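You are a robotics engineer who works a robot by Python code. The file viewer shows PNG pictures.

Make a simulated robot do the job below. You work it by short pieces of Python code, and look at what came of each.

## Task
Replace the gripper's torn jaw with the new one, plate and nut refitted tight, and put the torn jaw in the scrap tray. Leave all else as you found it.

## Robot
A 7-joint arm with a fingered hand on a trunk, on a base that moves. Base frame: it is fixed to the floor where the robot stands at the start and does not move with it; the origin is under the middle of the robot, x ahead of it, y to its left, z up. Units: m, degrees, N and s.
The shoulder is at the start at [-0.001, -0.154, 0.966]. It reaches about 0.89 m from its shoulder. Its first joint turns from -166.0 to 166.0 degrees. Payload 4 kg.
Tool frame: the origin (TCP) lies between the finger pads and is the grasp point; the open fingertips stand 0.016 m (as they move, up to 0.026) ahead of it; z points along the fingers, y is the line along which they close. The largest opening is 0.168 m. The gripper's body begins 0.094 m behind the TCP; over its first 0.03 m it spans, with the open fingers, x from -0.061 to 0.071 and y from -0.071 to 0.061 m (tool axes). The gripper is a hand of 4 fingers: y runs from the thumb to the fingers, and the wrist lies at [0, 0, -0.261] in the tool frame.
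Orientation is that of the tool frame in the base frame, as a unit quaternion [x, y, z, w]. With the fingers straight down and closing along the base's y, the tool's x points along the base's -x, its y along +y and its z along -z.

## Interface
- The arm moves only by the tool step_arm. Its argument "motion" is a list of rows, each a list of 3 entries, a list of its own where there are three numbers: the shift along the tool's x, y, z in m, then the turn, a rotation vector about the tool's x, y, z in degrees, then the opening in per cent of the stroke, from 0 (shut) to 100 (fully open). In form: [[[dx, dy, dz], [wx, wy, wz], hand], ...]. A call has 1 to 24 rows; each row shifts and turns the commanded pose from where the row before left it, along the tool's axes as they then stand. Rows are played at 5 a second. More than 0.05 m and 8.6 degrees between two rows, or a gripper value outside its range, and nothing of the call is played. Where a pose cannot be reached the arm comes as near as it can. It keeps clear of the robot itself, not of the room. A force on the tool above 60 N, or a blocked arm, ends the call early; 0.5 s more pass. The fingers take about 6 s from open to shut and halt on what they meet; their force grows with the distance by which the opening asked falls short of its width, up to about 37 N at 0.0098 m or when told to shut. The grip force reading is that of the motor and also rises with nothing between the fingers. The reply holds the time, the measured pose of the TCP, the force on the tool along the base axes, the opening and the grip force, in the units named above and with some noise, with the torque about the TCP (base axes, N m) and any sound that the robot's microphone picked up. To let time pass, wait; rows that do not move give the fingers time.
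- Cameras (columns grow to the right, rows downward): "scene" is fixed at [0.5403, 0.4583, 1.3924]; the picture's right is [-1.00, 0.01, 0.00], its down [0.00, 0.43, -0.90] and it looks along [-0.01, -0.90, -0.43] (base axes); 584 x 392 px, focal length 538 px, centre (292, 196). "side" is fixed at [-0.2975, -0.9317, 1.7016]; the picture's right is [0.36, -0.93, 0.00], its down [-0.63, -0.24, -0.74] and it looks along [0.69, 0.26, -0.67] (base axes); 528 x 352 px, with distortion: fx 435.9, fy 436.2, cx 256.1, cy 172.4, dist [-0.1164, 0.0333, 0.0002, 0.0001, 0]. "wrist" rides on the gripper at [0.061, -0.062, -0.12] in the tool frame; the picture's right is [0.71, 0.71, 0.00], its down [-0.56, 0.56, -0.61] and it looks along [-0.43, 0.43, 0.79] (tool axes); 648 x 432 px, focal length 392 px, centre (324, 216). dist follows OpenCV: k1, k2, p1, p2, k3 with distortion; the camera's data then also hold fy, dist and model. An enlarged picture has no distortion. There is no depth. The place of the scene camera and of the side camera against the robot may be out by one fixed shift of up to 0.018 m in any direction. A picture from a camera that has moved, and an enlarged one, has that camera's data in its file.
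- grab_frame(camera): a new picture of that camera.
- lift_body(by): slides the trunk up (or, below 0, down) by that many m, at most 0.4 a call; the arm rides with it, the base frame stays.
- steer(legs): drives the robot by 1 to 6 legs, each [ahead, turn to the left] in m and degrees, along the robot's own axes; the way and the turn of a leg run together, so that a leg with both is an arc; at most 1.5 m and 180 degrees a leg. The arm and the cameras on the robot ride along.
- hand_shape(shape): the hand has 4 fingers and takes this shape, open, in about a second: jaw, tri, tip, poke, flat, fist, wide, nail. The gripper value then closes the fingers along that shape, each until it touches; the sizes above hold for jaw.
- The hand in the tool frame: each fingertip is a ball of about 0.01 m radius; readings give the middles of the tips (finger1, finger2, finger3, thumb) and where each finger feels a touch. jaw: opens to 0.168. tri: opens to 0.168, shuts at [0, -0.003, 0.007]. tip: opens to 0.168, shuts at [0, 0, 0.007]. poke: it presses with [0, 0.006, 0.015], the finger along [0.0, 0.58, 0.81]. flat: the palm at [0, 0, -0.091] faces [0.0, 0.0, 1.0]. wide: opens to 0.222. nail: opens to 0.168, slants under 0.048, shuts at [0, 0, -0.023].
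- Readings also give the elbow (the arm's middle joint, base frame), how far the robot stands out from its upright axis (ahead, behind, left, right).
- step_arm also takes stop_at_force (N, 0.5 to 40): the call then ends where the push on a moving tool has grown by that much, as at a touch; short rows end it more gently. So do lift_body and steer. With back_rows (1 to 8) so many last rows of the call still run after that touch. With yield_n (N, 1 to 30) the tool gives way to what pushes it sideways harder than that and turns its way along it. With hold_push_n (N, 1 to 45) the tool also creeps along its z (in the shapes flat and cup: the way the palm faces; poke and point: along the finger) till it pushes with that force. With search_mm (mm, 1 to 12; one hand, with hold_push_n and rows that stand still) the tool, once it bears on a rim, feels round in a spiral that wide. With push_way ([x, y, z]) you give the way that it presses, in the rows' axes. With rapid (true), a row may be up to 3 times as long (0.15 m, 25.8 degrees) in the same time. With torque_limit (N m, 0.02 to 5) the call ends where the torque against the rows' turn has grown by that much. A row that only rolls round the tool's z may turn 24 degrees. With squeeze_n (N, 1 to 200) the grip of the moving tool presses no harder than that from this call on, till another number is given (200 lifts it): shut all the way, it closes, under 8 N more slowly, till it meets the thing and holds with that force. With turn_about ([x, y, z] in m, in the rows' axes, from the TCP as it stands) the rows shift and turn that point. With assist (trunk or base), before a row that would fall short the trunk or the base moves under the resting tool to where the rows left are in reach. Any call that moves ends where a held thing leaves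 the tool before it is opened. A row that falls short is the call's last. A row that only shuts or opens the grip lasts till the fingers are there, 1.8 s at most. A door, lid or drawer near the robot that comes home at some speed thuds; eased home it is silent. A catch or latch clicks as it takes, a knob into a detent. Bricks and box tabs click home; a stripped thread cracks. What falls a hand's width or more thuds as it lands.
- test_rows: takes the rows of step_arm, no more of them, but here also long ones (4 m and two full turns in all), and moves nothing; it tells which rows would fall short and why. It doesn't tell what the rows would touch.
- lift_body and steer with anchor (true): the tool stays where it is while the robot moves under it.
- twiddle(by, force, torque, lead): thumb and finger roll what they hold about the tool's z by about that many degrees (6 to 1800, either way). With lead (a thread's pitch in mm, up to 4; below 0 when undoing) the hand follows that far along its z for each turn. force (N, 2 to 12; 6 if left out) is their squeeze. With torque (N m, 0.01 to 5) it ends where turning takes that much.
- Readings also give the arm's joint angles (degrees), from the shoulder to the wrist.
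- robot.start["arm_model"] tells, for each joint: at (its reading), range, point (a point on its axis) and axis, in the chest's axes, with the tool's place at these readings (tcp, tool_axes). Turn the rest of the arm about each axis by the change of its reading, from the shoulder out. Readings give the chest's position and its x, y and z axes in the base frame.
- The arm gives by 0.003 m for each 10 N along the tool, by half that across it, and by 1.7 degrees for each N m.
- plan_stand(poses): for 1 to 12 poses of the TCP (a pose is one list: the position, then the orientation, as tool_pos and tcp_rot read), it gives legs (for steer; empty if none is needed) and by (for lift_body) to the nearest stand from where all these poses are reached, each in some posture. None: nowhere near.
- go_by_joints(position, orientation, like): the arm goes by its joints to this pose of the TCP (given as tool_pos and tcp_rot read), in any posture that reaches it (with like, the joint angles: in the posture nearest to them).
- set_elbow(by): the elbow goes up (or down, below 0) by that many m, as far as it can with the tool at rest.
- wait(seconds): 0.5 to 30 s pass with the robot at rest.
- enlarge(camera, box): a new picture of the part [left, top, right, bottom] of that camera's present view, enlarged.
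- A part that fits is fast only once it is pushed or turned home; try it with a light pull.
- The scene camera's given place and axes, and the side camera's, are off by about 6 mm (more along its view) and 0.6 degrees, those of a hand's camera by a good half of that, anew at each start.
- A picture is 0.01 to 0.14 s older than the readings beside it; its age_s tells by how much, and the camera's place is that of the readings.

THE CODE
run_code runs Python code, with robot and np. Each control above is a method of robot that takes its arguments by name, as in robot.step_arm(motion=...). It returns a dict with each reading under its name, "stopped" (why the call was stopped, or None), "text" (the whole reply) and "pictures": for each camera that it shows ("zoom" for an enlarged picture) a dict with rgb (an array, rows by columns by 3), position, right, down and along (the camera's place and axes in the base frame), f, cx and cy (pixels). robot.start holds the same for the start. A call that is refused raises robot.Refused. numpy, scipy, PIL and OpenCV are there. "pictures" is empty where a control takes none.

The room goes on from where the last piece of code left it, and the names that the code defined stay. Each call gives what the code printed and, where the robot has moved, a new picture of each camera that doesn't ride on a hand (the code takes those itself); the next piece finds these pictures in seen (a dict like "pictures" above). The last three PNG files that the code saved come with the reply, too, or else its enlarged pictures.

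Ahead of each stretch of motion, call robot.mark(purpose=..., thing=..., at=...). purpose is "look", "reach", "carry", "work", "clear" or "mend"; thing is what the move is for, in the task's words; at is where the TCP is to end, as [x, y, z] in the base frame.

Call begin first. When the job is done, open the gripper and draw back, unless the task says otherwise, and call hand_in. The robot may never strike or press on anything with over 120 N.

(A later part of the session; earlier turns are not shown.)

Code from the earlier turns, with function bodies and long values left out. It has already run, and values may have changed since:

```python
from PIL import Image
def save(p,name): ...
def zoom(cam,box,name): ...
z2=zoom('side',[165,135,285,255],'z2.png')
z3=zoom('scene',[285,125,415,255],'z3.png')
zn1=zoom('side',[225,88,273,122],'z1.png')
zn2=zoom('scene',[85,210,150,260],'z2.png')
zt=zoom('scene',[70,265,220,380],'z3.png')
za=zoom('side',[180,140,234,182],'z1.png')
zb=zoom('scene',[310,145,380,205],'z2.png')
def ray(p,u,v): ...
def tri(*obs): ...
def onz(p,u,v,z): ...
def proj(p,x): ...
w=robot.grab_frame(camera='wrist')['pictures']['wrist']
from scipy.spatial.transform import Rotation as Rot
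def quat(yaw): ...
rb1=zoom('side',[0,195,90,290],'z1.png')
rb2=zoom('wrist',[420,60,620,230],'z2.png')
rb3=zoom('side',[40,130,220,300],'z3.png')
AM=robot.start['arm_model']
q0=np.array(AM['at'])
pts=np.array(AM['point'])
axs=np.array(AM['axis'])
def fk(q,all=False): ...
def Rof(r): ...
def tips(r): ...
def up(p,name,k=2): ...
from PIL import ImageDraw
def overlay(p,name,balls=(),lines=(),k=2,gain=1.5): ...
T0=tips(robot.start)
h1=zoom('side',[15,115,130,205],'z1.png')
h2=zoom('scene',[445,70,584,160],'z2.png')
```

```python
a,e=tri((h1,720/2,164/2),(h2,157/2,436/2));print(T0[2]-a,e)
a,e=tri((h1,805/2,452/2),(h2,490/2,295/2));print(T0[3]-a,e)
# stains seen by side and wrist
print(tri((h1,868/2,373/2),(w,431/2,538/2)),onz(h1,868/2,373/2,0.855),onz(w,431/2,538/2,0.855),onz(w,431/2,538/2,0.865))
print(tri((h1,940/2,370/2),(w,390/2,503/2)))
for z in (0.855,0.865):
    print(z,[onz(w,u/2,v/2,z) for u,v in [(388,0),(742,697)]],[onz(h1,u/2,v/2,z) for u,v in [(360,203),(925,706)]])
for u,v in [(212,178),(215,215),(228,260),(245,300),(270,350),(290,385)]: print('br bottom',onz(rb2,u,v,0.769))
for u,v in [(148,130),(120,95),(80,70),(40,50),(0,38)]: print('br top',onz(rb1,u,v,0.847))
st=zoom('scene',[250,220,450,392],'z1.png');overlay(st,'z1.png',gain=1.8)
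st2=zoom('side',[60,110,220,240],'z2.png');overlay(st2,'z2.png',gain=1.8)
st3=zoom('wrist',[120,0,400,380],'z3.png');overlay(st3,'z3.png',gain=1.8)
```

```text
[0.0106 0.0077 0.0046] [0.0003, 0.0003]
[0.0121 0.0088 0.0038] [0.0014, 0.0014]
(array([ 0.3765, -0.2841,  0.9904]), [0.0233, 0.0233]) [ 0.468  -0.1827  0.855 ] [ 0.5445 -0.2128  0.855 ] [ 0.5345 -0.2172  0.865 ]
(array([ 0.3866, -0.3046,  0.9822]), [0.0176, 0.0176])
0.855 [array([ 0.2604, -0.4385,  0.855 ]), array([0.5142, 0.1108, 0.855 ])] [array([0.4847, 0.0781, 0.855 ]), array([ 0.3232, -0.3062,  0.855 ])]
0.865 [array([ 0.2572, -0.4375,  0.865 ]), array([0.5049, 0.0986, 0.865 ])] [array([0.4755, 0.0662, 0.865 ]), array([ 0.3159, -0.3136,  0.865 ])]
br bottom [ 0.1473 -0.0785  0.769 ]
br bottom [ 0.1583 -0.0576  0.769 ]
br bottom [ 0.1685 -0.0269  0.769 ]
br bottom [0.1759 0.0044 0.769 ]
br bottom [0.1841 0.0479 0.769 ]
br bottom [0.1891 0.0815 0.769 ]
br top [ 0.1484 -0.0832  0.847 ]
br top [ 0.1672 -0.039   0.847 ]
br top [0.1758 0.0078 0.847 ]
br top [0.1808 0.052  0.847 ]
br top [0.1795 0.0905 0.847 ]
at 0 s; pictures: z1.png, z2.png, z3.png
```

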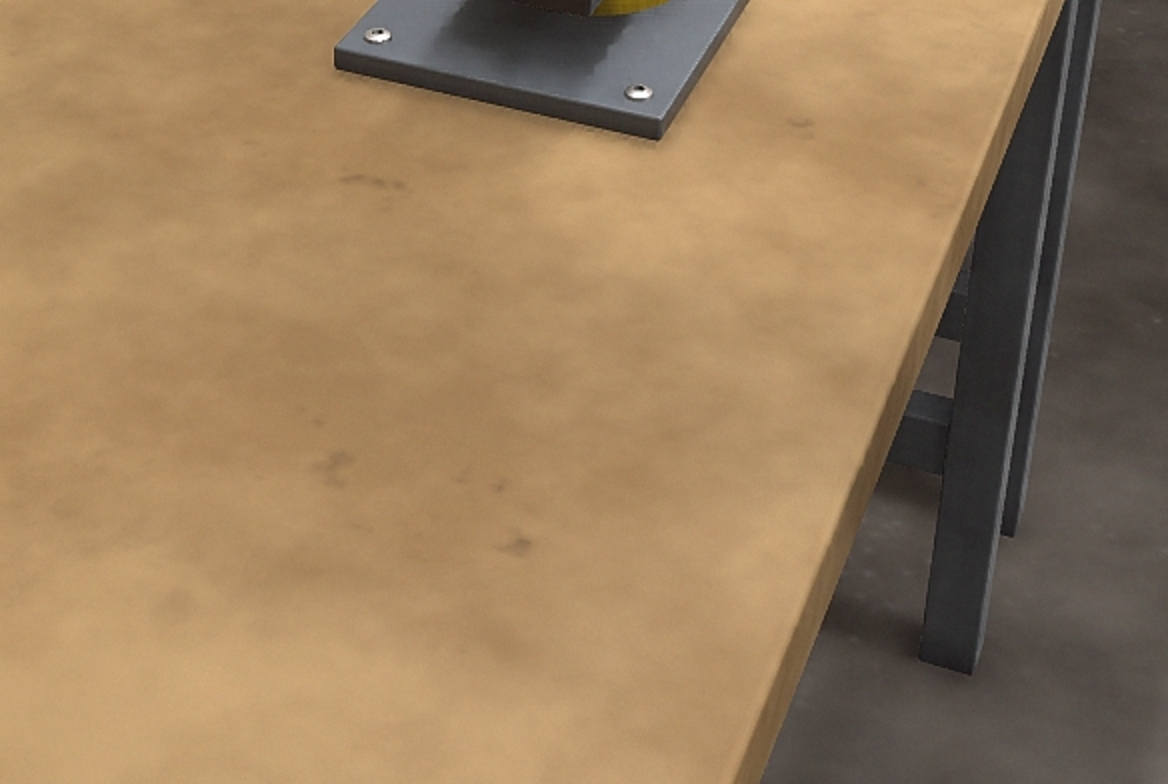

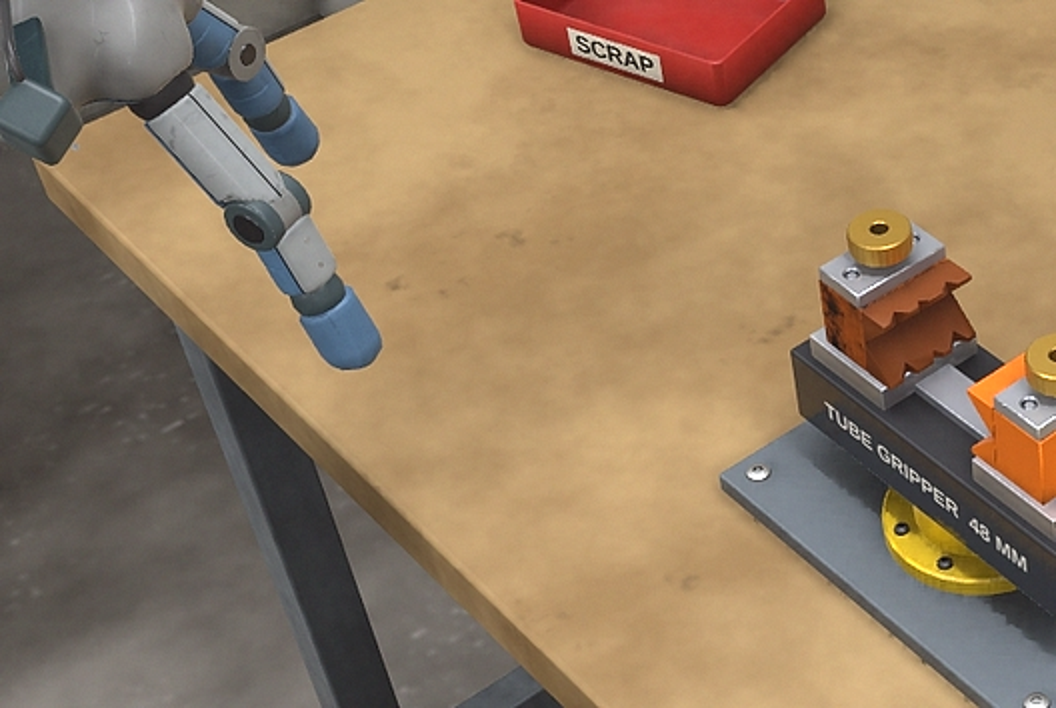

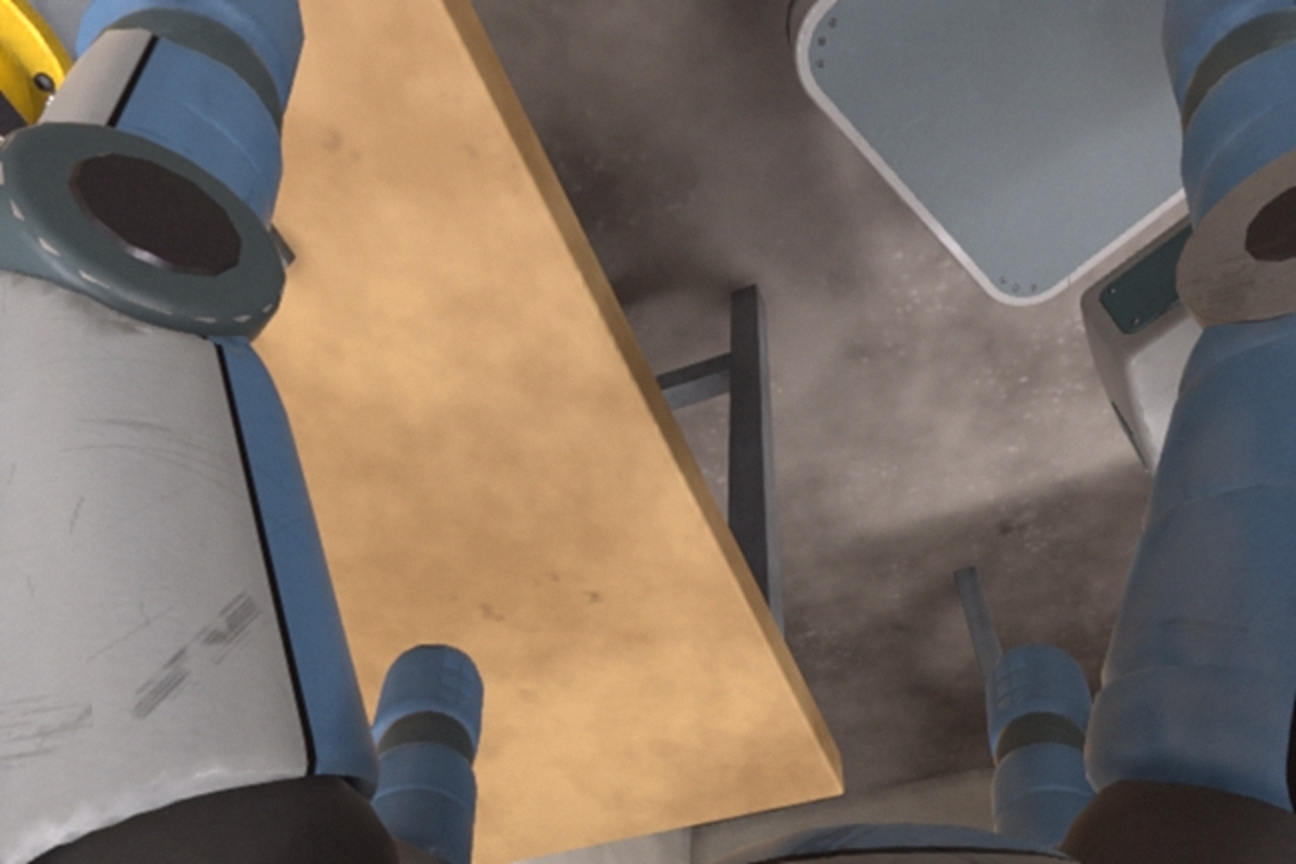

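```python
from scipy.optimize import least_squares
def camname(p):
    if np.allclose(p['position'],[-0.2975,-0.9317,1.7016],atol=2e-3): return 'side'
    if np.allclose(p['position'],[0.5403,0.4583,1.3924],atol=2e-3): return 'scene'
    return 'wrist'
CAL={'side':np.zeros(6),'scene':np.zeros(6),'wrist':np.zeros(6)}
def cor(p,cal=None):
    if p.get('cor'): return p
    c=(cal or CAL)[camname(p)]
    M=np.c_[p['right'],p['down'],p['along']];U,_,Vt=np.linalg.svd(M);M=U@Vt
    M2=M@Rot.from_rotvec(c[3:]).as_matrix()
    q=dict(p);q.update(position=np.array(p['position'])+M@c[:3],right=M2[:,0],down=M2[:,1],along=M2[:,2],cor=True);return q
OBS={
'nut':((za,235.5,96),(zb,280.5,65)),
'd1':((za,191,168),(zb,337,129)),
'd2':((za,291,113),(zb,219,108)),
'p1':((za,141,160),(zb,349,151)),
'nut2':((z2,301,118),(z3,331,32)),
's1':((z2,135.5,183),(z3,328,346)),
's2':((z2,289.5,310),(z3,415.5,216.5)),
'newc':((zn1,264.5,137.5),(zn2,302,117)),
'newh1':((zn1,215.5,153.5),(zn2,347,139)),
'newh2':((zn1,313,121.5),(zn2,257,94.5)),
'T_nb':((zn1,220,282),(zn2,440,264)),
'T_A':((st,519/2,545/2),(st2,395/2,285/2),(st3,592/2,597/2)),
'T_B':((st,499/2,486/2),(st2,463/2,289/2),(st3,553/2,577/2)),
'T_C':((st,800/2,123/2),(st2,686/2,580/2),(st3,332/2,140/2)),
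'T_D':((st,660/2,140/2),(st2,722/2,491/2),(st3,296/2,258/2)),
'b1':((rb1,152,164),(rb2,269,208)),'b2':((rb1,170,195),(rb2,245,174)),
}
KNOWN=[(T0[0],h1,243/2,604/2,0.0015),(T0[3],h1,805/2,452/2,0.0015),(T0[2],h1,360,82,0.0015),(T0[2],h2,157/2,218,0.0015),(T0[3],h2,245,295/2,0.0015),(T0[1],h2,452,304,0.0015),(T0[2],st3,432/2,692/2,0.0015),(T0[1],st3,1040/2,693/2,0.0015)]
def bundle():
    names=list(OBS);X0=np.array([tri(*[(cor(p),u,v) for p,u,v in OBS[n]])[0] for n in names])
    Ms={camname(p):np.c_[p['right'],p['down'],p['along']] for p in (za,zb)}
    def res(x):
        cal={'side':x[0:6],'scene':x[6:12],'wrist':x[12:18]};sh=x[18:21];zt_=x[21];X=x[22:].reshape(-1,3);r=[]
        cache={}
        def C(p):
            if id(p) not in cache: cache[id(p)]=cor(p,cal)
            return cache[id(p)]
        for n,xx in zip(names,X):
            for p,u,v in OBS[n]:
                c=C(p);d=(xx-c['position'])@c['along'];r+=list((proj(c,xx)-[u,v])/(1.3 if not n.startswith('T_') else 2))
            if n.startswith('T_'): r.append((xx[2]-zt_)/0.0003)
        for xx,p,u,v,s in KNOWN:
            c=C(p);d=(xx-c['position'])@c['along'];r+=list((proj(c,xx)-[u,v])*d/c['f']/s)
        for k in ('side','scene'):
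            r+=list((cal[k][:3]-Ms[k].T@sh)/[0.004,0.004,0.007])+list(cal[k][3:]/np.radians(0.4))
        r+=list(cal['wrist'][:3]/[0.002,0.002,0.004])+list(cal['wrist'][3:]/np.radians(0.25))+list(sh/0.01)
        return np.array(r)
    s=least_squares(res,np.r_[CAL['side'],CAL['scene'],CAL['wrist'],0,0,0,0.86,X0.ravel()],x_scale=0.001)
    x=s.x;CAL.update(side=x[0:6],scene=x[6:12],wrist=x[12:18])
    print('cost',s.cost,len(s.fun),'shift',x[18:21],'table',x[21]);print(CAL)
    return dict(zip(names,x[22:].reshape(-1,3)))
X=bundle()
for k,v in X.items(): print(k,v)
print([onz(cor(w),u/2,v/2,0.86) for u,v in [(388,0),(742,697)]],[onz(cor(h1),u/2,v/2,0.86) for u,v in [(925,706)]],[onz(cor(st),u/2,v/2,0.86) for u,v in [(733,782),(1047,0)]])
def Rdown(yaw,lx=0,ly=0): return Rot.from_quat(quat(yaw))*Rot.from_rotvec(np.radians([lx,ly,0]))
for lx in (0,5,10,15,20):
    Rr=Rdown(141.4,lx)
    print(lx,Rr.as_matrix()[:,2],robot.plan_stand(poses=[[*X['newc'],*Rr.as_quat()]])['text'])
```

```text
cost 10.31218694089516 118 shift [ 0.0065 -0.0027  0.0042] table 0.8613852940237937
{'side': array([ 0.0038, -0.0088,  0.0015,  0.0016, -0.0057,  0.0032]), 'scene': array([-0.0064, -0.0051,  0.0072, -0.0031,  0.0001, -0.0022]), 'wrist': array([ 0.0003, -0.0009,  0.0006,  0.0003,  0.0011,  0.0014])}
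nut [ 0.4436 -0.5084  1.0238]
d1 [ 0.4271 -0.5003  1.0069]
d2 [ 0.4603 -0.517   1.0069]
p1 [ 0.4253 -0.4846  1.0065]
nut2 [ 0.3923 -0.6206  1.0237]
s1 [ 0.407  -0.4447  0.8746]
s2 [ 0.3192 -0.6351  0.875 ]
newc [ 0.8723 -0.4576  0.9003]
newh1 [ 0.8581 -0.4461  0.9004]
newh2 [ 0.8866 -0.469   0.9004]
T_nb [ 0.8423 -0.453   0.8614]
T_A [ 0.4778 -0.1757  0.8614]
T_B [ 0.4833 -0.2078  0.8613]
T_C [ 0.3386 -0.4402  0.8614]
T_D [ 0.3999 -0.4253  0.8614]
b1 [ 0.1322 -0.1011  0.8546]
b2 [ 0.1315 -0.1015  0.8204]
[array([ 0.2573, -0.4376,  0.86  ]), array([0.5077, 0.1036, 0.86  ])] [array([ 0.3323, -0.2975,  0.86  ])] [array([ 0.4243, -0.0757,  0.86  ]), array([ 0.2038, -0.5525,  0.86  ])]
0 [ 0.  0. -1.] legs: [[0.0, 14.0], [0.9277, 0.0], [0.0, -29.0]]
by: 0.0
5 [ 0.0681 -0.0544 -0.9962] legs: [[0.0, -33.7], [0.2704, 0.0], [0.0, 93.7]]
by: 0.0
10 [ 0.1357 -0.1083 -0.9848] legs: [[0.0, -33.7], [0.2704, 0.0], [0.0, 93.7]]
by: 0.0
15 [ 0.2023 -0.1615 -0.9659] legs: [[0.0, -33.7], [0.2704, 0.0], [0.0, 93.7]]
by: 0.0
20 [ 0.2673 -0.2134 -0.9397] legs: [[0.0, -33.7], [0.2704, 0.0], [0.0, 93.7]]
by: 0.0
at 0 s; pictures: scene, side
```

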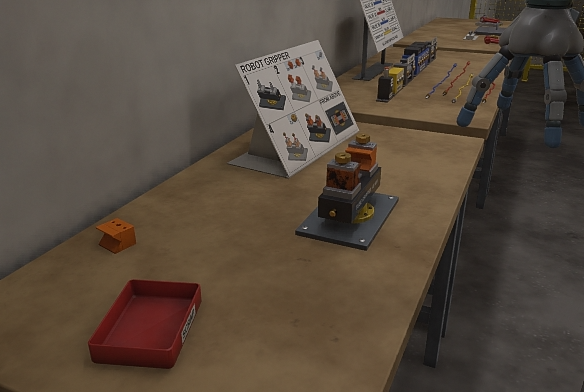

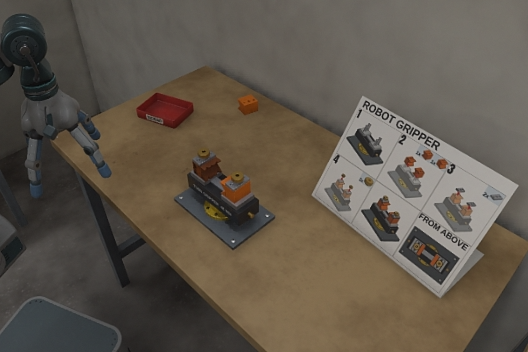

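```python
def T(*obs): return tri(*[(cor(p),u,v) for p,u,v in obs])
def Z(p,u,v,z): return onz(cor(p),u,v,z)
print(T((rb1,190,197),(rb2,212,178)),T((rb1,148,130),(rb2,262,250)))
for u,v in [(212,178),(215,215),(228,260),(245,300),(270,350),(290,385)]: print('br bottom',Z(rb2,u,v,0.80))
for u,v in [(148,130),(120,95),(80,70),(40,50),(0,38)]: print('br top',Z(rb1,u,v,0.876))
print('side lower edge',Z(rb1,185,205,0.80),Z(rb1,45,350,0.80))
E0=np.array([0.4243,-0.0757]);nn=np.array([0.9076,-0.4197]);ee=np.array([0.4197,0.9076])
def ne(p): return np.array([(np.array(p[:2])-E0)@nn,(np.array(p[:2])-E0)@ee])
def xy(n,e): return E0+n*nn+e*ee
print('leg',ne(Z(st3,755/2,285/2,0)),ne(Z(st3,733/2,292/2,0)),ne(Z(rb3,253,322,0)))
print('jaw',ne(X['newc']),'nut',ne(X['nut']),'robot',ne([0,0]))
tr=[Z(zt,u,v,0.896) for u,v in [(98,270),(385,290),(480,63),(240,49)]];print(tr,np.mean(tr,0),ne(np.mean(tr,0)))
overlay(rb1,'z1.png',gain=2.5);overlay(rb2,'z2.png',gain=2.2)
```

```text
(array([ 0.1448, -0.0983,  0.8006]), [0.0003, 0.0003]) (array([ 0.1445, -0.0983,  0.8762]), [0.0013, 0.0013])
br bottom [ 0.1449 -0.0982  0.8   ]
br bottom [ 0.1552 -0.0786  0.8   ]
br bottom [ 0.1648 -0.0498  0.8   ]
br bottom [ 0.1718 -0.0205  0.8   ]
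br bottom [0.1795 0.0203 0.8   ]
br bottom [0.1842 0.0518 0.8   ]
br top [ 0.1444 -0.0964  0.876 ]
br top [ 0.1628 -0.0528  0.876 ]
br top [ 0.1713 -0.0066  0.876 ]
br top [0.1762 0.037  0.876 ]
br top [0.175  0.0749 0.876 ]
side lower edge [ 0.1379 -0.0994  0.8   ] [ 0.0089 -0.1003  0.8   ]
leg [0.0396 0.1458] [0.0753 0.1449] [0.0396 0.1537]
jaw [ 0.5669 -0.1586] nut [ 0.1991 -0.3846] robot [-0.4169 -0.1094]
[array([ 0.8202, -0.1264,  0.896 ]), array([ 0.7035, -0.1145,  0.896 ]), array([ 0.6892, -0.2694,  0.896 ]), array([ 0.8049, -0.2812,  0.896 ])] [ 0.7544 -0.1979  0.896 ] [0.3509 0.0277]
at 0 s; pictures: z1.png, z2.png
```

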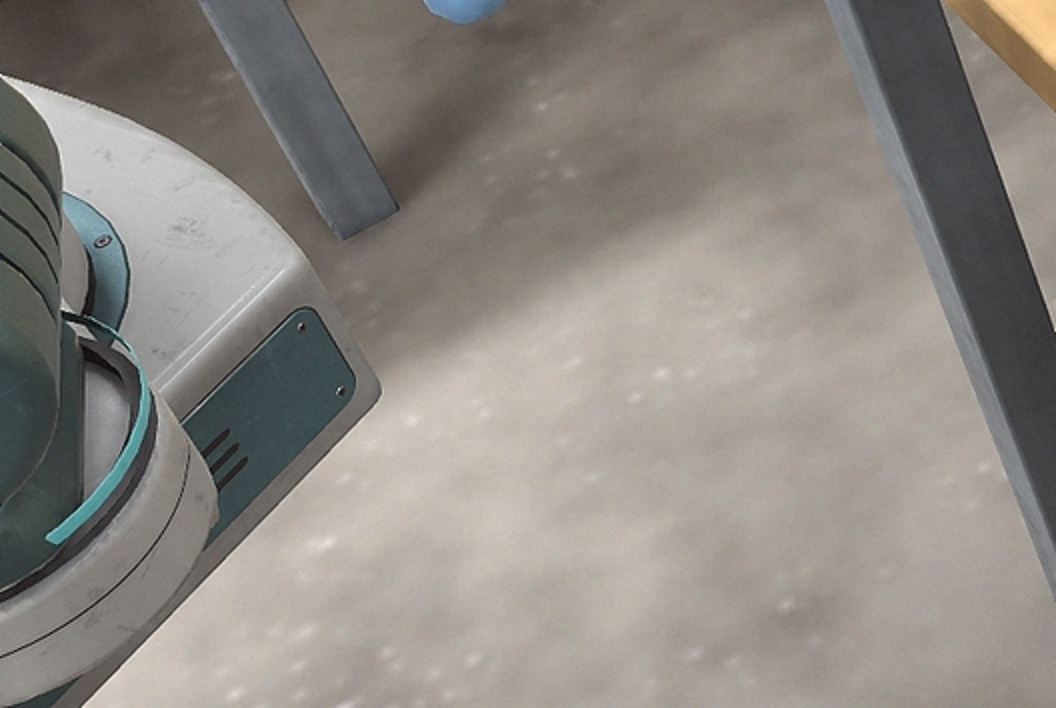

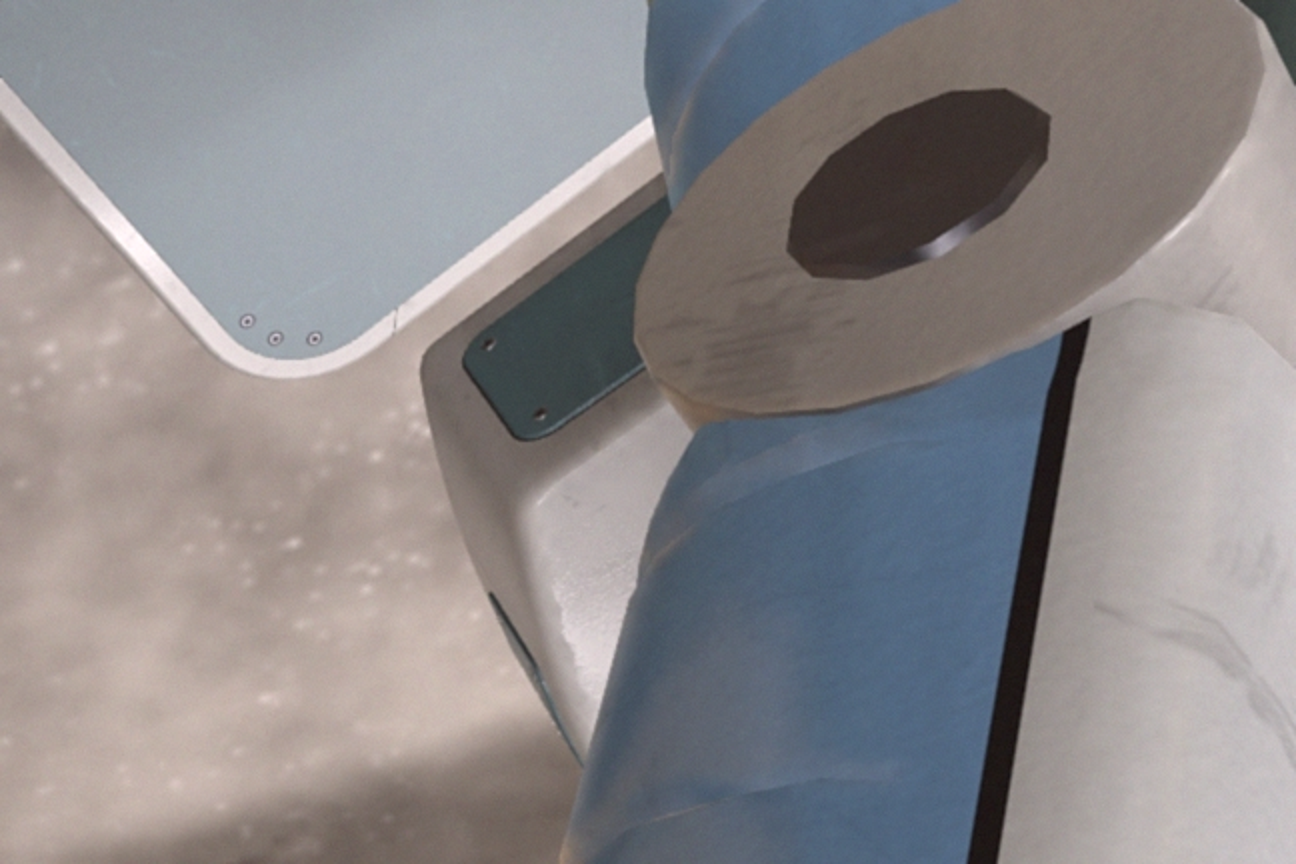

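```python
NUT=X['nut'].copy()
robot.mark(purpose='reach',thing='nut on the torn jaw',at=[float(NUT[0]),float(NUT[1]),1.033])
r=robot.lift_body(by=0.055)
r=robot.hand_shape(shape='tip')
print(r['text'])
```

```text
t: 2.2
tool_pos: [0.188, -0.339, 1.208]
tcp_rot: [0.0, 1.0, 0.0, -0.001]
force: [-0.7, -0.2, 1.1]
moment: [-0.01, 0.0, -0.01]
width: 0.1679
grasp_force: 0.2
shape: tip
fingertips: [[0.1219, 0.0002, -0.0109], [-0.0002, 0.0937, 0.0069], [-0.1222, -0.0004, -0.0113], [0.0003, -0.0931, 0.0069]]
joint angles: [111.6, -67.5, -9.2, 85.6, 0.1, 103.6, -134.2]
elbow: [-0.0062, -0.1485, 1.3666]
trunk travel left (down, up): [-0.585, 0.005]
robot x, y, heading: [0.0017, 0.0004, -0.2]
stands out: [0.324, 0.255, 0.267, 0.443]
chest position: [0.0, -0.0015, 1.1004]
chest axes: [[1.0, 0.0, 0.0001], [0.0, 1.0, 0.0001], [-0.0001, -0.0001, 1.0]]
at 2 s; pictures: scene, side
```

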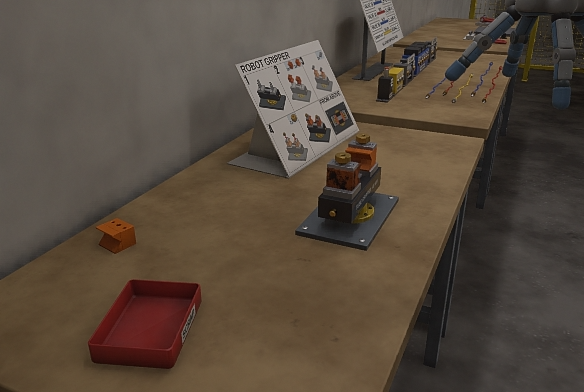

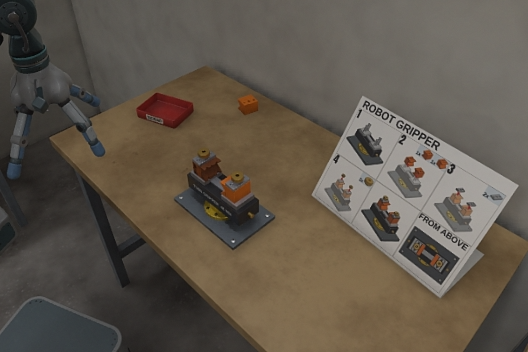

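```python
def show(r,keys=('t','stopped','tool_pos','force','moment','width','grasp_force','fingertips','joint angles')):
    print({k:r.get(k) for k in keys})
    skip=('t:','tool_pos','tcp_rot','force:','moment','width','grasp_force','shape','fingertips','joint angles','elbow','trunk','robot x','stands','chest')
    ex=[l for l in r['text'].split('\n') if not l.startswith(skip)]
    if ex: print('  >>',' | '.join(ex))
r=robot.steer(legs=[[0,-62.8],[0.163,0],[0.0995,38.0]])
print(r['text']);print(ne(r['robot x, y, heading']),ne(r['chest position']))
```

```text
t: 8.2
tool_pos: [0.1792, -0.5954, 1.2069]
tcp_rot: [0.211, 0.978, 0.0, 0.001]
force: [1.1, -0.7, -0.5]
moment: [-0.02, -0.04, -0.01]
width: 0.1679
grasp_force: 0.1
shape: tip
fingertips: [[0.1246, 0.0002, -0.0127], [-0.0002, 0.0937, 0.0069], [-0.1241, -0.0002, -0.0127], [0.0003, -0.0931, 0.0069]]
joint angles: [111.5, -67.5, -9.3, 85.7, 0.0, 103.7, -134.1]
elbow: [0.0814, -0.3413, 1.3646]
trunk travel left (down, up): [-0.584, 0.006]
robot x, y, heading: [0.145, -0.2095, -24.4]
stands out: [0.325, 0.259, 0.267, 0.442]
chest position: [0.147, -0.2104, 1.1002]
chest axes: [[0.9108, -0.4129, 0.0003], [0.4129, 0.9108, 0.0001], [-0.0003, 0.0, 1.0]]
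[-0.1973 -0.2387] [-0.1951 -0.2386]
at 8 s; pictures: scene, side
```

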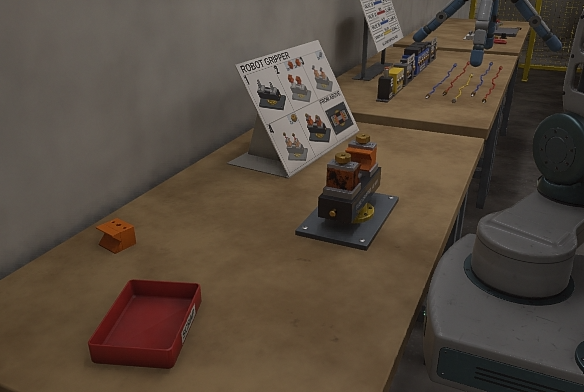

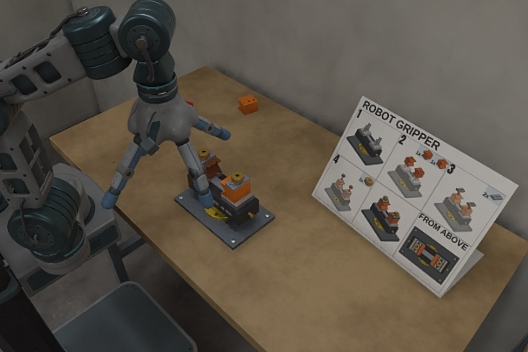

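```python
def read(): 
    return robot.grab_frame(camera='wrist')
rs=[read() for i in range(4)]
for x in rs: print(x.get('t'),x.get('tool_pos'),x.get('tcp_rot'),x.get('force'),x['pictures']['wrist']['position'],x['pictures']['wrist']['along'])
def pose(r): return np.array(r['tool_pos']),Rot.from_quat(r['tcp_rot'])
def pct(wd): return float(np.clip(100*wd/0.168,0,100))
def torows(p,R,seq):
    rows=[]
    for p2,R2,g in seq:
        rows.append([[float(v) for v in R.inv().apply(p2-p)],[float(v) for v in np.degrees((R.inv()*R2).as_rotvec())],float(g)]);p,R=p2,R2
    return rows
p,R=pose(r)
print(Rdown(-24.8,0,-15).as_matrix(), ee)
seq=[(np.r_[NUT[:2],1.03],Rdown(20),30),(np.r_[NUT[:2],1.0],Rdown(-24.8,0,-15),30),(np.r_[NUT[:2],1.09],Rdown(-24.8,0,-15),30),
 (np.array([0.754,-0.198,0.91]),Rdown(60,0,-15),30),(np.array([0.873,-0.456,0.97]),Rdown(141.3,0,-15),30),(np.array([0.873,-0.456,0.903]),Rdown(141.3,0,-15),30),
 (np.array([0.7,-0.45,1.05]),Rdown(60,0,-15),30),(np.r_[NUT[:2],1.09],Rdown(-24.8,0,-15),30)]
print(robot.test_rows(motion=torows(p,R,seq))['text'])
```

```text
None None None None [ 0.0974 -0.6248  1.3273] [ 0.5747  0.2173 -0.789 ]
None None None None [ 0.0974 -0.6248  1.3273] [ 0.5747  0.2173 -0.789 ]
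None None None None [ 0.0974 -0.6248  1.3273] [ 0.5747  0.2173 -0.789 ]
None None None None [ 0.0974 -0.6248  1.3273] [ 0.5747  0.2173 -0.789 ]
[[ 0.4052  0.9078 -0.1086]
 [ 0.8768 -0.4195 -0.235 ]
 [-0.2588  0.     -0.9659]] [0.4197 0.9076]
would fall short: row 5, 6 (row 5: the arm can't take that pose from this posture; short by 0.018 m and 5.0 degrees; another posture of the arm reaches the last pose; with assist the robot looks for a place from which the rows are in reach)
fingertips at the last pose, as now bent (base frame): [[0.495, -0.396, 1.07], [0.527, -0.549, 1.082], [0.395, -0.614, 1.134], [0.358, -0.471, 1.083]]
at 8 s; pictures: scene, side
```

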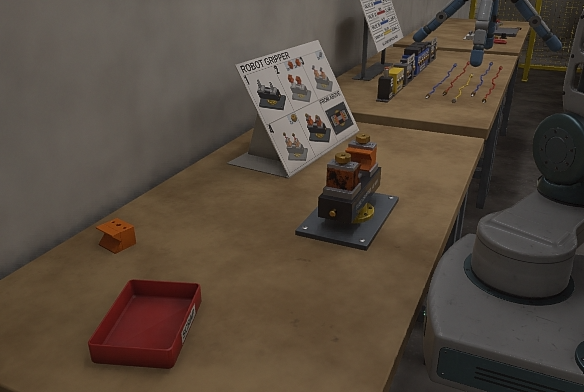

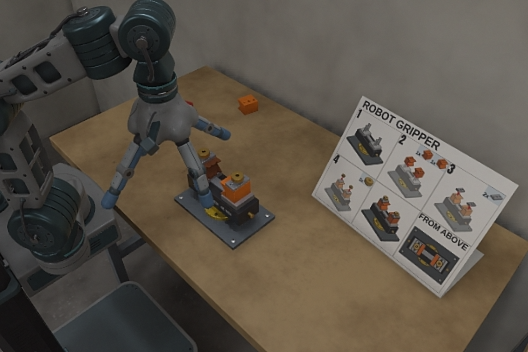

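```python
CH=np.array(r['chest position']);CR=np.array(r['chest axes']).T
def ik(p,R,qi,q1=None):
    def f(q):
        a,b=fk(q);a=CH+CR@a;b=CR@b
        return np.r_[(a-p)*1000,np.degrees(Rot.from_matrix(b@R.as_matrix().T).as_rotvec())*5,(q-qi)*0.001,[0 if q1 is None else (q[0]-q1)*0.5]]
    s=least_squares(f,qi);return s.x.round(1),np.abs(s.fun[:6]).max().round(2)
for yaw,ly in ((141.3,-15),(141.3,0),(-38.7,15),(-38.7,0)):
    for q1 in (0,25):
        print(yaw,ly,ik(np.array([0.873,-0.456,0.903]),Rdown(yaw,0,ly),np.array([10,-10,60,50,0,70,-20-yaw]),q1))
def tst(seq): 
    t=robot.test_rows(motion=torows(*pose(r),seq))['text'];return t.split('\n')[0]
for yaw,ly in ((141.3,-15),(135,-15),(141.3,-20),(-38.7,15),(-38.7,0)):
  for z in (0.903,0.95):
    seq=[(np.r_[NUT[:2],1.09],Rdown(20),30),(np.array([0.754,-0.198,0.95]),Rdown(60,0,0),30),(np.array([0.873,-0.456,z]),Rdown(yaw,0,ly),30)]
    print(yaw,ly,z,tst(seq)[:130])
```

```text
141.3 -15 (array([   0. ,    4.3,   62.6,   42.2,  -41.1,   67.2, -130.8]), np.float64(0.0))
141.3 -15 (array([  16.7,  -17.4,   67.3,   33.4,  -44.3,   69.2, -122. ]), np.float64(2.1))
141.3 0 (array([  -0. ,   -8.1,   65.5,   34.2,    0. ,   80.3, -157.6]), np.float64(0.0))
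141.3 0 (array([  14. ,  -26.1,   75.7,   15. ,    0. ,   89. , -153.6]), np.float64(2.12))
-38.7 15 (array([  0. ,   4.3,  62.7,  42.1, -41.2,  67.3,  49.3]), np.float64(0.0))
-38.7 15 (array([ 16.7, -17.4,  67.3,  33.4, -44.3,  69.2,  58. ]), np.float64(2.11))
-38.7 0 (array([-0. , -8.1, 65.5, 34.2,  0. , 80.3, 22.3]), np.float64(0.0))
-38.7 0 (array([ 13.9, -26. ,  75.7,  15. ,   0. ,  89. ,  26.4]), np.float64(2.13))
141.3 -15 0.903 every row is in reach
141.3 -15 0.95 would fall short: row 3 (row 3: the arm can't take that pose from this posture; short by 0.015 m and 4.0 degrees; no clear posture
135 -15 0.903 every row is in reach
135 -15 0.95 would fall short: row 3 (row 3: the arm can't take that pose from this posture; short by 0.004 m and 1.0 degrees; another posture 
141.3 -20 0.903 every row is in reach
141.3 -20 0.95 would fall short: row 3 (row 3: the arm can't take that pose from this posture; short by 0.011 m and 3.0 degrees; no clear posture
-38.7 15 0.903 every row is in reach
-38.7 15 0.95 would fall short: row 3 (row 3: the arm can't take that pose from this posture; short by 0.025 m and 8.0 degrees; no clear posture
-38.7 0 0.903 every row is in reach
-38.7 0 0.95 every row is in reach
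at 8 s; pictures: scene, side
```

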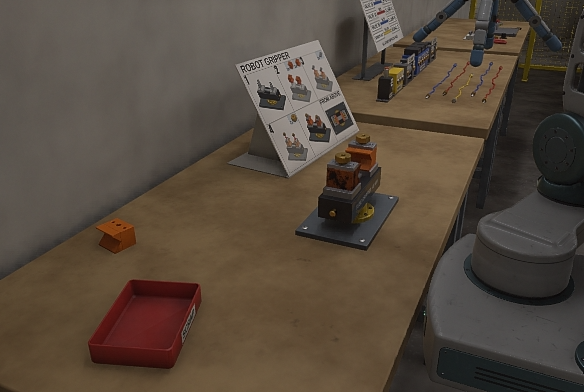

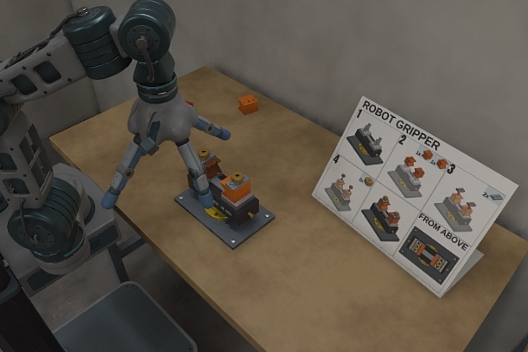

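```python
from scipy.spatial.transform import Slerp
S={'p':np.array([0.1795,-0.5952,1.2072]),'R':Rdown(65.6),'g':100.0}
LOG=[]
def polyline(P,rad):
    # polyline with rounded corners; returns dense points and the fractional waypoint index
    P=[np.array(x,float) for x in P];out=[P[0]];
    for i in range(1,len(P)-1):
        a,b=P[i-1]-P[i],P[i+1]-P[i];la,lb=np.linalg.norm(a),np.linalg.norm(b)
        ra=rad[i-1] if hasattr(rad,'__len__') else rad
        ra=ra if hasattr(ra,'__len__') else (ra,ra)
        A=P[i]+a/la*min(ra[0],la*(1 if i==1 else .5));B=P[i]+b/lb*min(ra[1],lb*(1 if i==len(P)-2 else .5))
        out+=[(1-t)**2*A+2*t*(1-t)*P[i]+t*t*B for t in np.linspace(0,1,25)]
    out.append(P[-1]);return np.array(out)
def plan(P,R=None,g=None,n=None,rad=0.03,v=0.03,rwin=(0,1),gfrom=0):
    R=S['R'] if R is None else R;g=S['g'] if g is None else g
    D=polyline([S['p']]+list(P),rad);s=np.r_[0,np.cumsum(np.linalg.norm(np.diff(D,axis=0),axis=1))];L=s[-1]
    ang=np.degrees((S['R'].inv()*R).magnitude())
    if n is None: n=int(max(2,np.ceil(1.4*L/v),np.ceil(1.6*ang/8.4/(rwin[1]-rwin[0]))))
    tt=np.linspace(0,1,401);vv=np.sin(np.pi/2*np.clip(np.minimum(tt,1-tt)/0.3,0,1));ss=np.cumsum(vv);ss=(ss-ss[0])/(ss[-1]-ss[0])
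    u=np.interp(np.arange(1,n+1)/n,tt,ss);rv=(S['R'].inv()*R).as_rotvec();seq=[]
    for k in u:
        w_=np.clip((k-rwin[0])/(rwin[1]-rwin[0]),0,1)
        seq.append((np.array([np.interp(k*L,s,D[:,j]) for j in range(3)]),S['R']*Rot.from_rotvec(rv*w_),g if k>=gfrom else S['g']))
    return seq
def hold(seq,k,g=None):
    last=seq[-1] if seq else (S['p'],S['R'],S['g'])
    return list(seq)+[(last[0],last[1],last[2] if g is None else g)]*k
def run(seq,quiet=False,**kw):
    global r
    for i in range(0,len(seq),24):
        part=seq[i:i+24]
        r=robot.step_arm(motion=torows(S['p'],S['R'],part),**kw)
        S.update(p=part[-1][0].copy(),R=part[-1][1],g=part[-1][2]);LOG.append(r)
        if r['stopped']:
            S['p']=np.array(r['tool_pos']);
            if np.degrees((pose(r)[1]*S['R'].inv()).magnitude())>1: S['R']=pose(r)[1]
            break
    if not quiet:
        show(r);print('  meas-cmd mm',((np.array(r['tool_pos'])-S['p'])*1000).round(1),'rot',np.degrees((pose(r)[1]*S['R'].inv()).as_rotvec()).round(2))
    return r
def test(seq):
    k=max(1,int(np.ceil(len(seq)/24)));sub=seq[::-1][::k][::-1]
    return robot.test_rows(motion=torows(S['p'],S['R'],sub))['text'].split('\n')[0]
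def wrist(name='z3.png'):
    p=robot.grab_frame(camera='wrist')['pictures']['wrist'];overlay(p,name);return p
seq=plan([[NUT[0]-0.01,NUT[1],1.14],[NUT[0],NUT[1],1.075]],Rdown(0),pct(0.052),n=18,rad=[(0.2,0.06)])
print(test(seq))
run(seq)
rA=r;TA=tips(r)
wa=wrist()
sa=zoom('scene',[265,80,425,200],'z1.png');da=zoom('side',[150,80,270,180],'z2.png')
overlay(cor(sa),'z1.png',[(t,0.01) for t in TA]);overlay(cor(da),'z2.png',[(t,0.01) for t in TA]);overlay(cor(wa),'z3.png',[(X[k],0.002) for k in ('nut','d1','d2','p1','nut2')])
```

```text
every row is in reach
{'t': 12.2, 'stopped': None, 'tool_pos': [0.4439, -0.5086, 1.0743], 'force': [0.4, -0.8, 0.3], 'moment': [0.03, -0.01, -0.02], 'width': 0.0518, 'grasp_force': 0.0, 'fingertips': [[0.1246, 0.0002, -0.0127], [-0.0003, 0.0353, 0.0064], [-0.1241, -0.0002, -0.0127], [0.0, -0.035, 0.0069]], 'joint angles': [77.7, -80.4, -5.4, 108.4, 0.5, 76.9, -22.0]}
  >> joints allow a turn about the tool's z of: [190.0, -150.0]
  meas-cmd mm [ 0.3 -0.2 -0.7] rot [ 0.    0.   -0.08]
at 12 s; pictures: scene, side, z1.png, z2.png, z3.png
```

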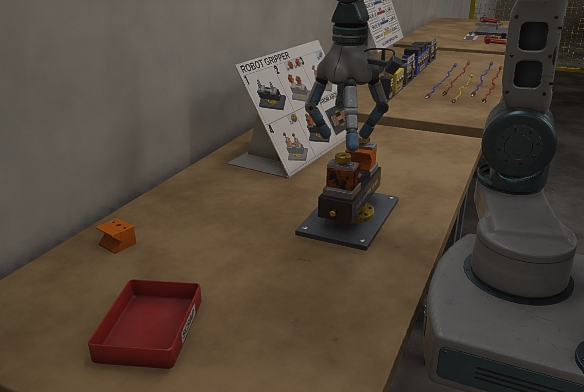

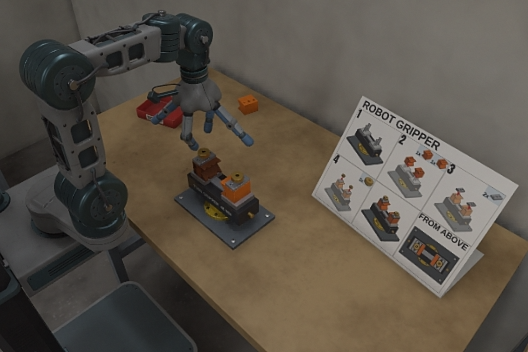

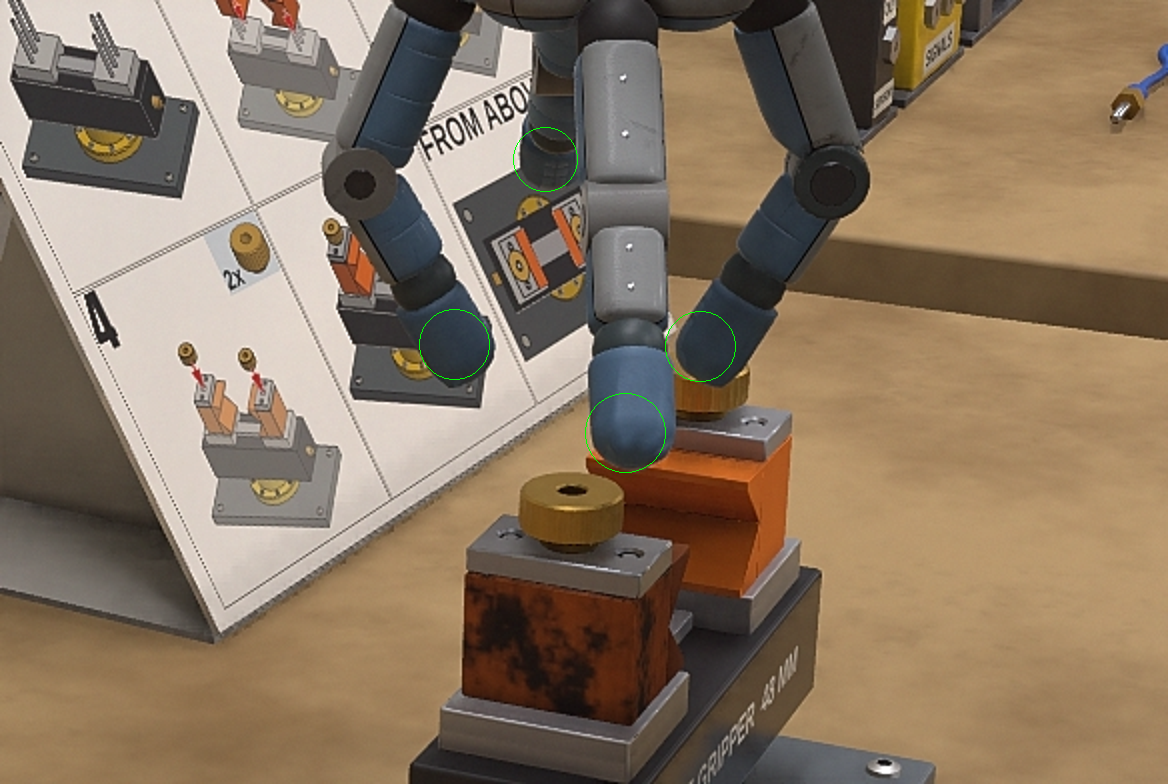

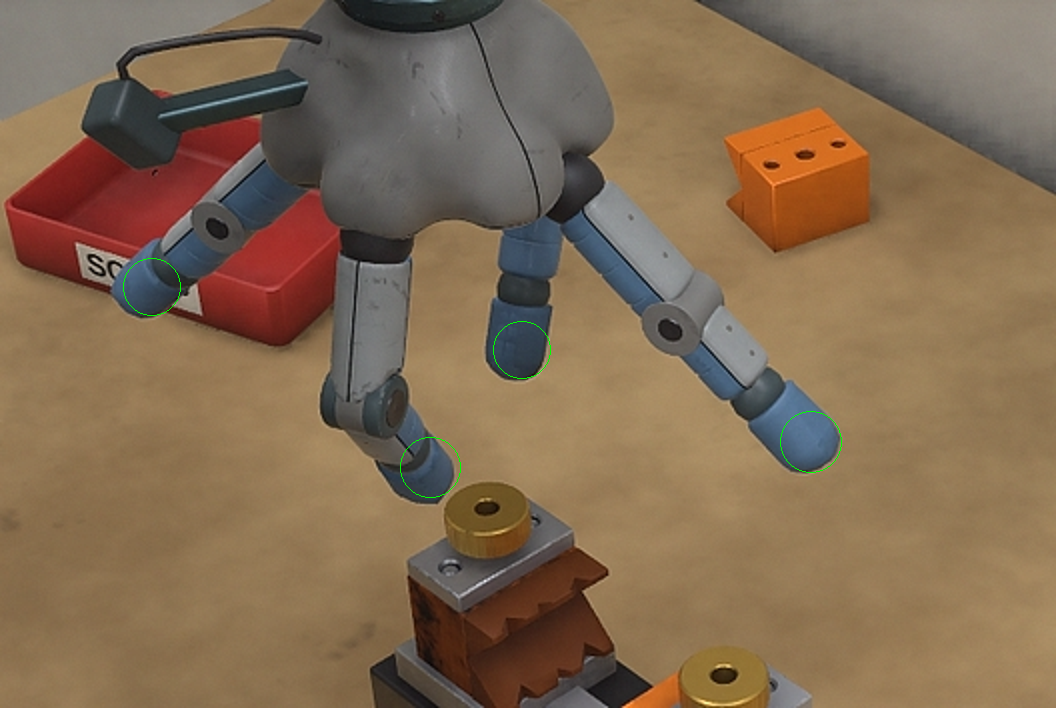

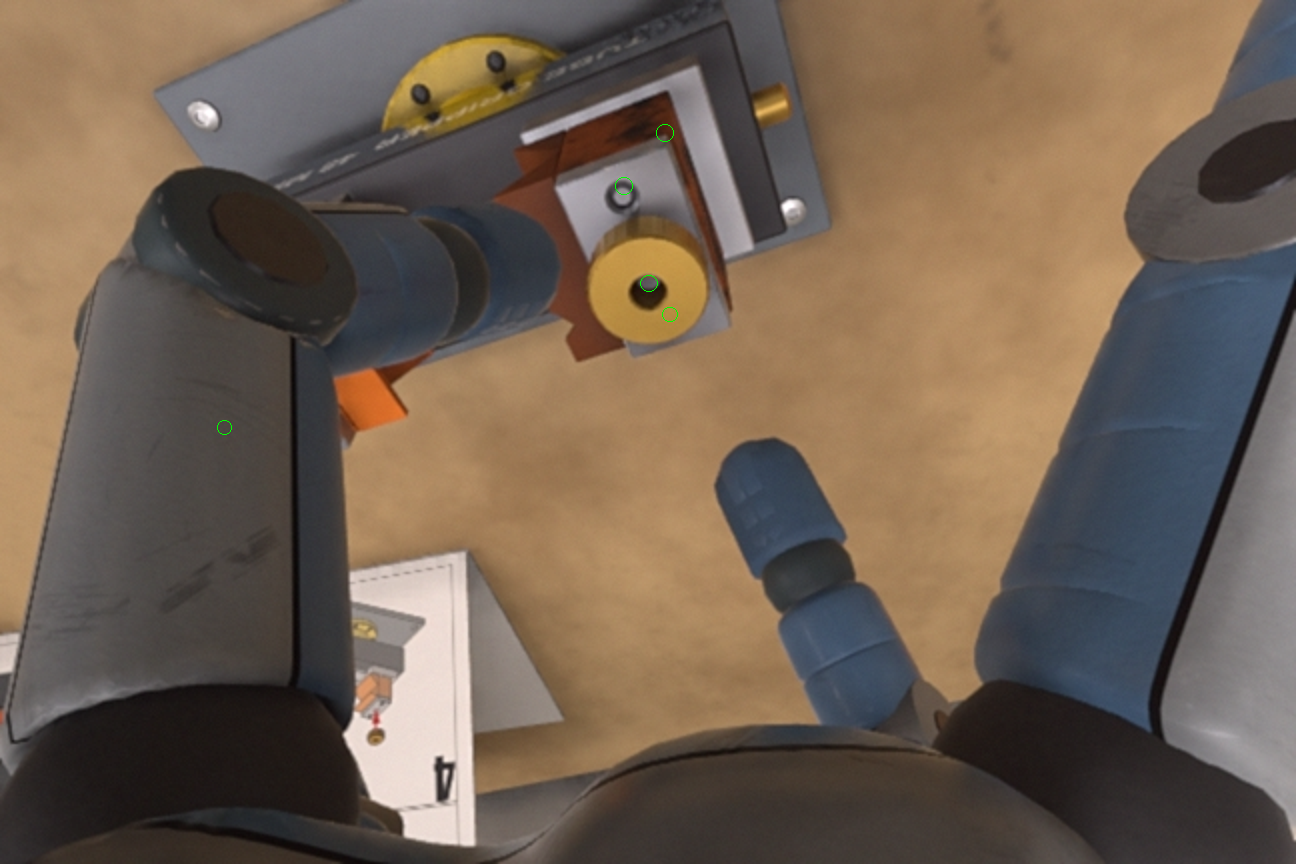

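```python
OBS['nut']+=((wa,648/2,291/2),);OBS['d1']+=((wa,622/2,196/2),);OBS['p1']+=((wa,667/2,143/2),);OBS['s2']+=((wa,203/2,115/2),)
OBS['s3']=((st,377/2,34/2),(wa,792/2,212/2))
# hand features: (reading, picture, u, v, function of params)
def hp(kind,side_,state):
    def f(a):
        hf,ht,r0,z0,r1,z1,r2,z2_=a[:8];rr,zz={'open':(r0,z0),'p52':(r1,z1),'spread':(r2,z2_)}[state]
        return {'f1':[rr,side_*hf,zz],'f3':[-rr,side_*hf,zz],'f2':[side_*hf,rr,zz],'th':[side_*ht,-rr,zz]}[kind]
    return f
HAND=[(1,sa,360,184,hp('f2',1,'p52')),(1,sa,831,181,hp('th',1,'p52')),(1,da,218,229,hp('f1',-1,'spread')),(1,da,670,329,hp('f3',-1,'spread')),(1,da,395,407,hp('th',-1,'p52')),(1,wa,270,238,hp('th',1,'p52')),
(0,h1,252,397,hp('f1',-1,'open')),(0,h1,660,294,hp('th',1,'open')),(0,h1,659,44,hp('f3',-1,'open')),(0,h1,161,160,hp('f2',1,'open')),(0,h2,321,144,hp('f3',1,'open')),(0,h2,860,241,hp('f2',-1,'open')),(0,h2,513,40,hp('th',-1,'open')),(0,w,137,188,hp('th',1,'open')),(0,w,1146,193,hp('f1',-1,'open'))]
HP=[(np.array([0.188,-0.338,1.1527]),Rdown(90)),((S['p']+np.array(rA['tool_pos']))/2,Rdown(0))]
CAMT=np.array([0.061,-0.062,-0.12])
def wtool(p): # tool pose implied by a wrist picture's data
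    M=np.c_[p['right'],p['down'],p['along']];Mt=Rdown(90).as_matrix().T@np.array([[-0.7071,0.5577,0.4347],[0.7071,0.5577,0.4347],[0,0.6148,-0.7887]])
    return M@Mt.T
print(Rdown(90).inv().apply(w['position']-np.array(robot.start['tool_pos'])),Rdown(0).inv().apply(wa['position']-np.array(rA['tool_pos'])),Rdown(0).inv().apply(wa['position']-S['p']))
def bundle():
    names=list(OBS);X0=np.array([tri(*[(cor(p),u,v) for p,u,v in OBS[n]])[0] for n in names])
    Ms={camname(p):np.c_[p['right'],p['down'],p['along']] for p in (za,zb)}
    def res(x,pr=False):
        cal={'side':x[0:6],'scene':x[6:12],'wrist':x[12:18]};sh=x[18:21];zt_=x[21];a=x[22:30];off=x[30:33];X=x[33:].reshape(-1,3);r=[]
        cache={}
        def C(p):
            if id(p) not in cache: cache[id(p)]=cor(p,cal)
            return cache[id(p)]
        for n,xx in zip(names,X):
            for p,u,v in OBS[n]:
                c=C(p);r+=list((proj(c,xx)-[u,v])/(1.0 if not n.startswith(('T_','b')) else 2))
            if n.startswith('T_'): r.append((xx[2]-zt_)/0.0003)
        for i,p,u,v,f in HAND:
            xx=HP[i][0]+HP[i][1].apply(f(a))+(off if i==0 and p is not w else 0)
            c=C(p);d=(xx-c['position'])@c['along'];e=(proj(c,xx)-[u/2,v/2])*d/c['f'];r+=list(e/0.0004)
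            if pr: print(i,camname(p),(e*1000).round(2))
        for k in ('side','scene'):
            r+=list((cal[k][:3]-Ms[k].T@sh)/[0.004,0.004,0.007])+list(cal[k][3:]/np.radians(0.4))
        r+=list(cal['wrist'][:3]/[0.002,0.002,0.004])+list(cal['wrist'][3:]/np.radians(0.25))+list(sh/0.01)+list(off/0.0007)
        for xx,p,u,v,s in KNOWN:
            c=C(p);d=(xx-c['position'])@c['along'];r+=list((proj(c,xx)-[u,v])*d/c['f']/s)
        return np.array(r)
    s=least_squares(res,np.r_[CAL['side'],CAL['scene'],CAL['wrist'],0,0,0,0.86,[0.012,0.014,0.075,-0.045,0.063,-0.04,0.088,-0.055],0,0,0,X0.ravel()],x_scale=0.001)
    x=s.x;CAL.update(side=x[0:6],scene=x[6:12],wrist=x[12:18]);res(x,True)
    print('cost',s.cost,len(s.fun),'shift',x[18:21],'table',x[21],'hand',x[22:30],'off',x[30:33]);print(CAL)
    return dict(zip(names,x[33:].reshape(-1,3)))
X=bundle()
for k,v in X.items(): print(k,v)
```

```text
[ 0.0608 -0.0609 -0.1195] [ 0.0611 -0.0618 -0.1194] [ 0.0609 -0.0615 -0.1187]
1 scene [-0.35 -0.25]
1 scene [0.29 0.68]
1 side [ 0.12 -0.12]
1 side [0.06 0.1 ]
1 side [ 0.09 -0.33]
1 wrist [0.11 0.45]
0 side [-0.09  0.04]
0 side [-0.23 -0.28]
0 side [-0.1  0. ]
0 side [0.46 0.14]
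0 scene [0.08 0.19]
0 scene [-0.12  0.43]
0 scene [ 0.05 -0.83]
0 wrist [-0.2  -0.22]
0 wrist [-0.19 -0.43]
cost 26.06403133643096 163 shift [0.0076 0.0002 0.0035] table 0.8593597234565148 hand [ 0.0106  0.0108  0.0762 -0.0497  0.0659 -0.0441  0.0826 -0.0544] off [-0.0004  0.0001 -0.0007]
{'side': array([ 0.0014, -0.0091, -0.0017,  0.0009, -0.0014,  0.0053]), 'scene': array([-0.0093, -0.0019,  0.0032, -0.0003,  0.001 , -0.0016]), 'wrist': array([ 0.0005, -0.0011, -0.0012,  0.0005, -0.0005, -0.0018])}
nut [ 0.4449 -0.51    1.0231]
d1 [ 0.4282 -0.502   1.0062]
d2 [ 0.4617 -0.5187  1.0061]
p1 [ 0.4267 -0.4859  1.0058]
nut2 [ 0.3931 -0.6224  1.0234]
s1 [ 0.4083 -0.4459  0.8732]
s2 [ 0.3204 -0.6362  0.8738]
newc [ 0.8765 -0.4606  0.8983]
newh1 [ 0.8623 -0.4491  0.8984]
newh2 [ 0.8909 -0.4722  0.8984]
T_nb [ 0.8463 -0.456   0.8594]
T_A [ 0.4801 -0.1756  0.8594]
T_B [ 0.4856 -0.208   0.8593]
T_C [ 0.34   -0.4416  0.8594]
T_D [ 0.4016 -0.4267  0.8594]
b1 [ 0.1318 -0.1051  0.8582]
b2 [ 0.1312 -0.1054  0.8239]
s3 [ 0.5173 -0.4963  0.8726]
at 12 s; pictures: none, as the robot has not moved
```

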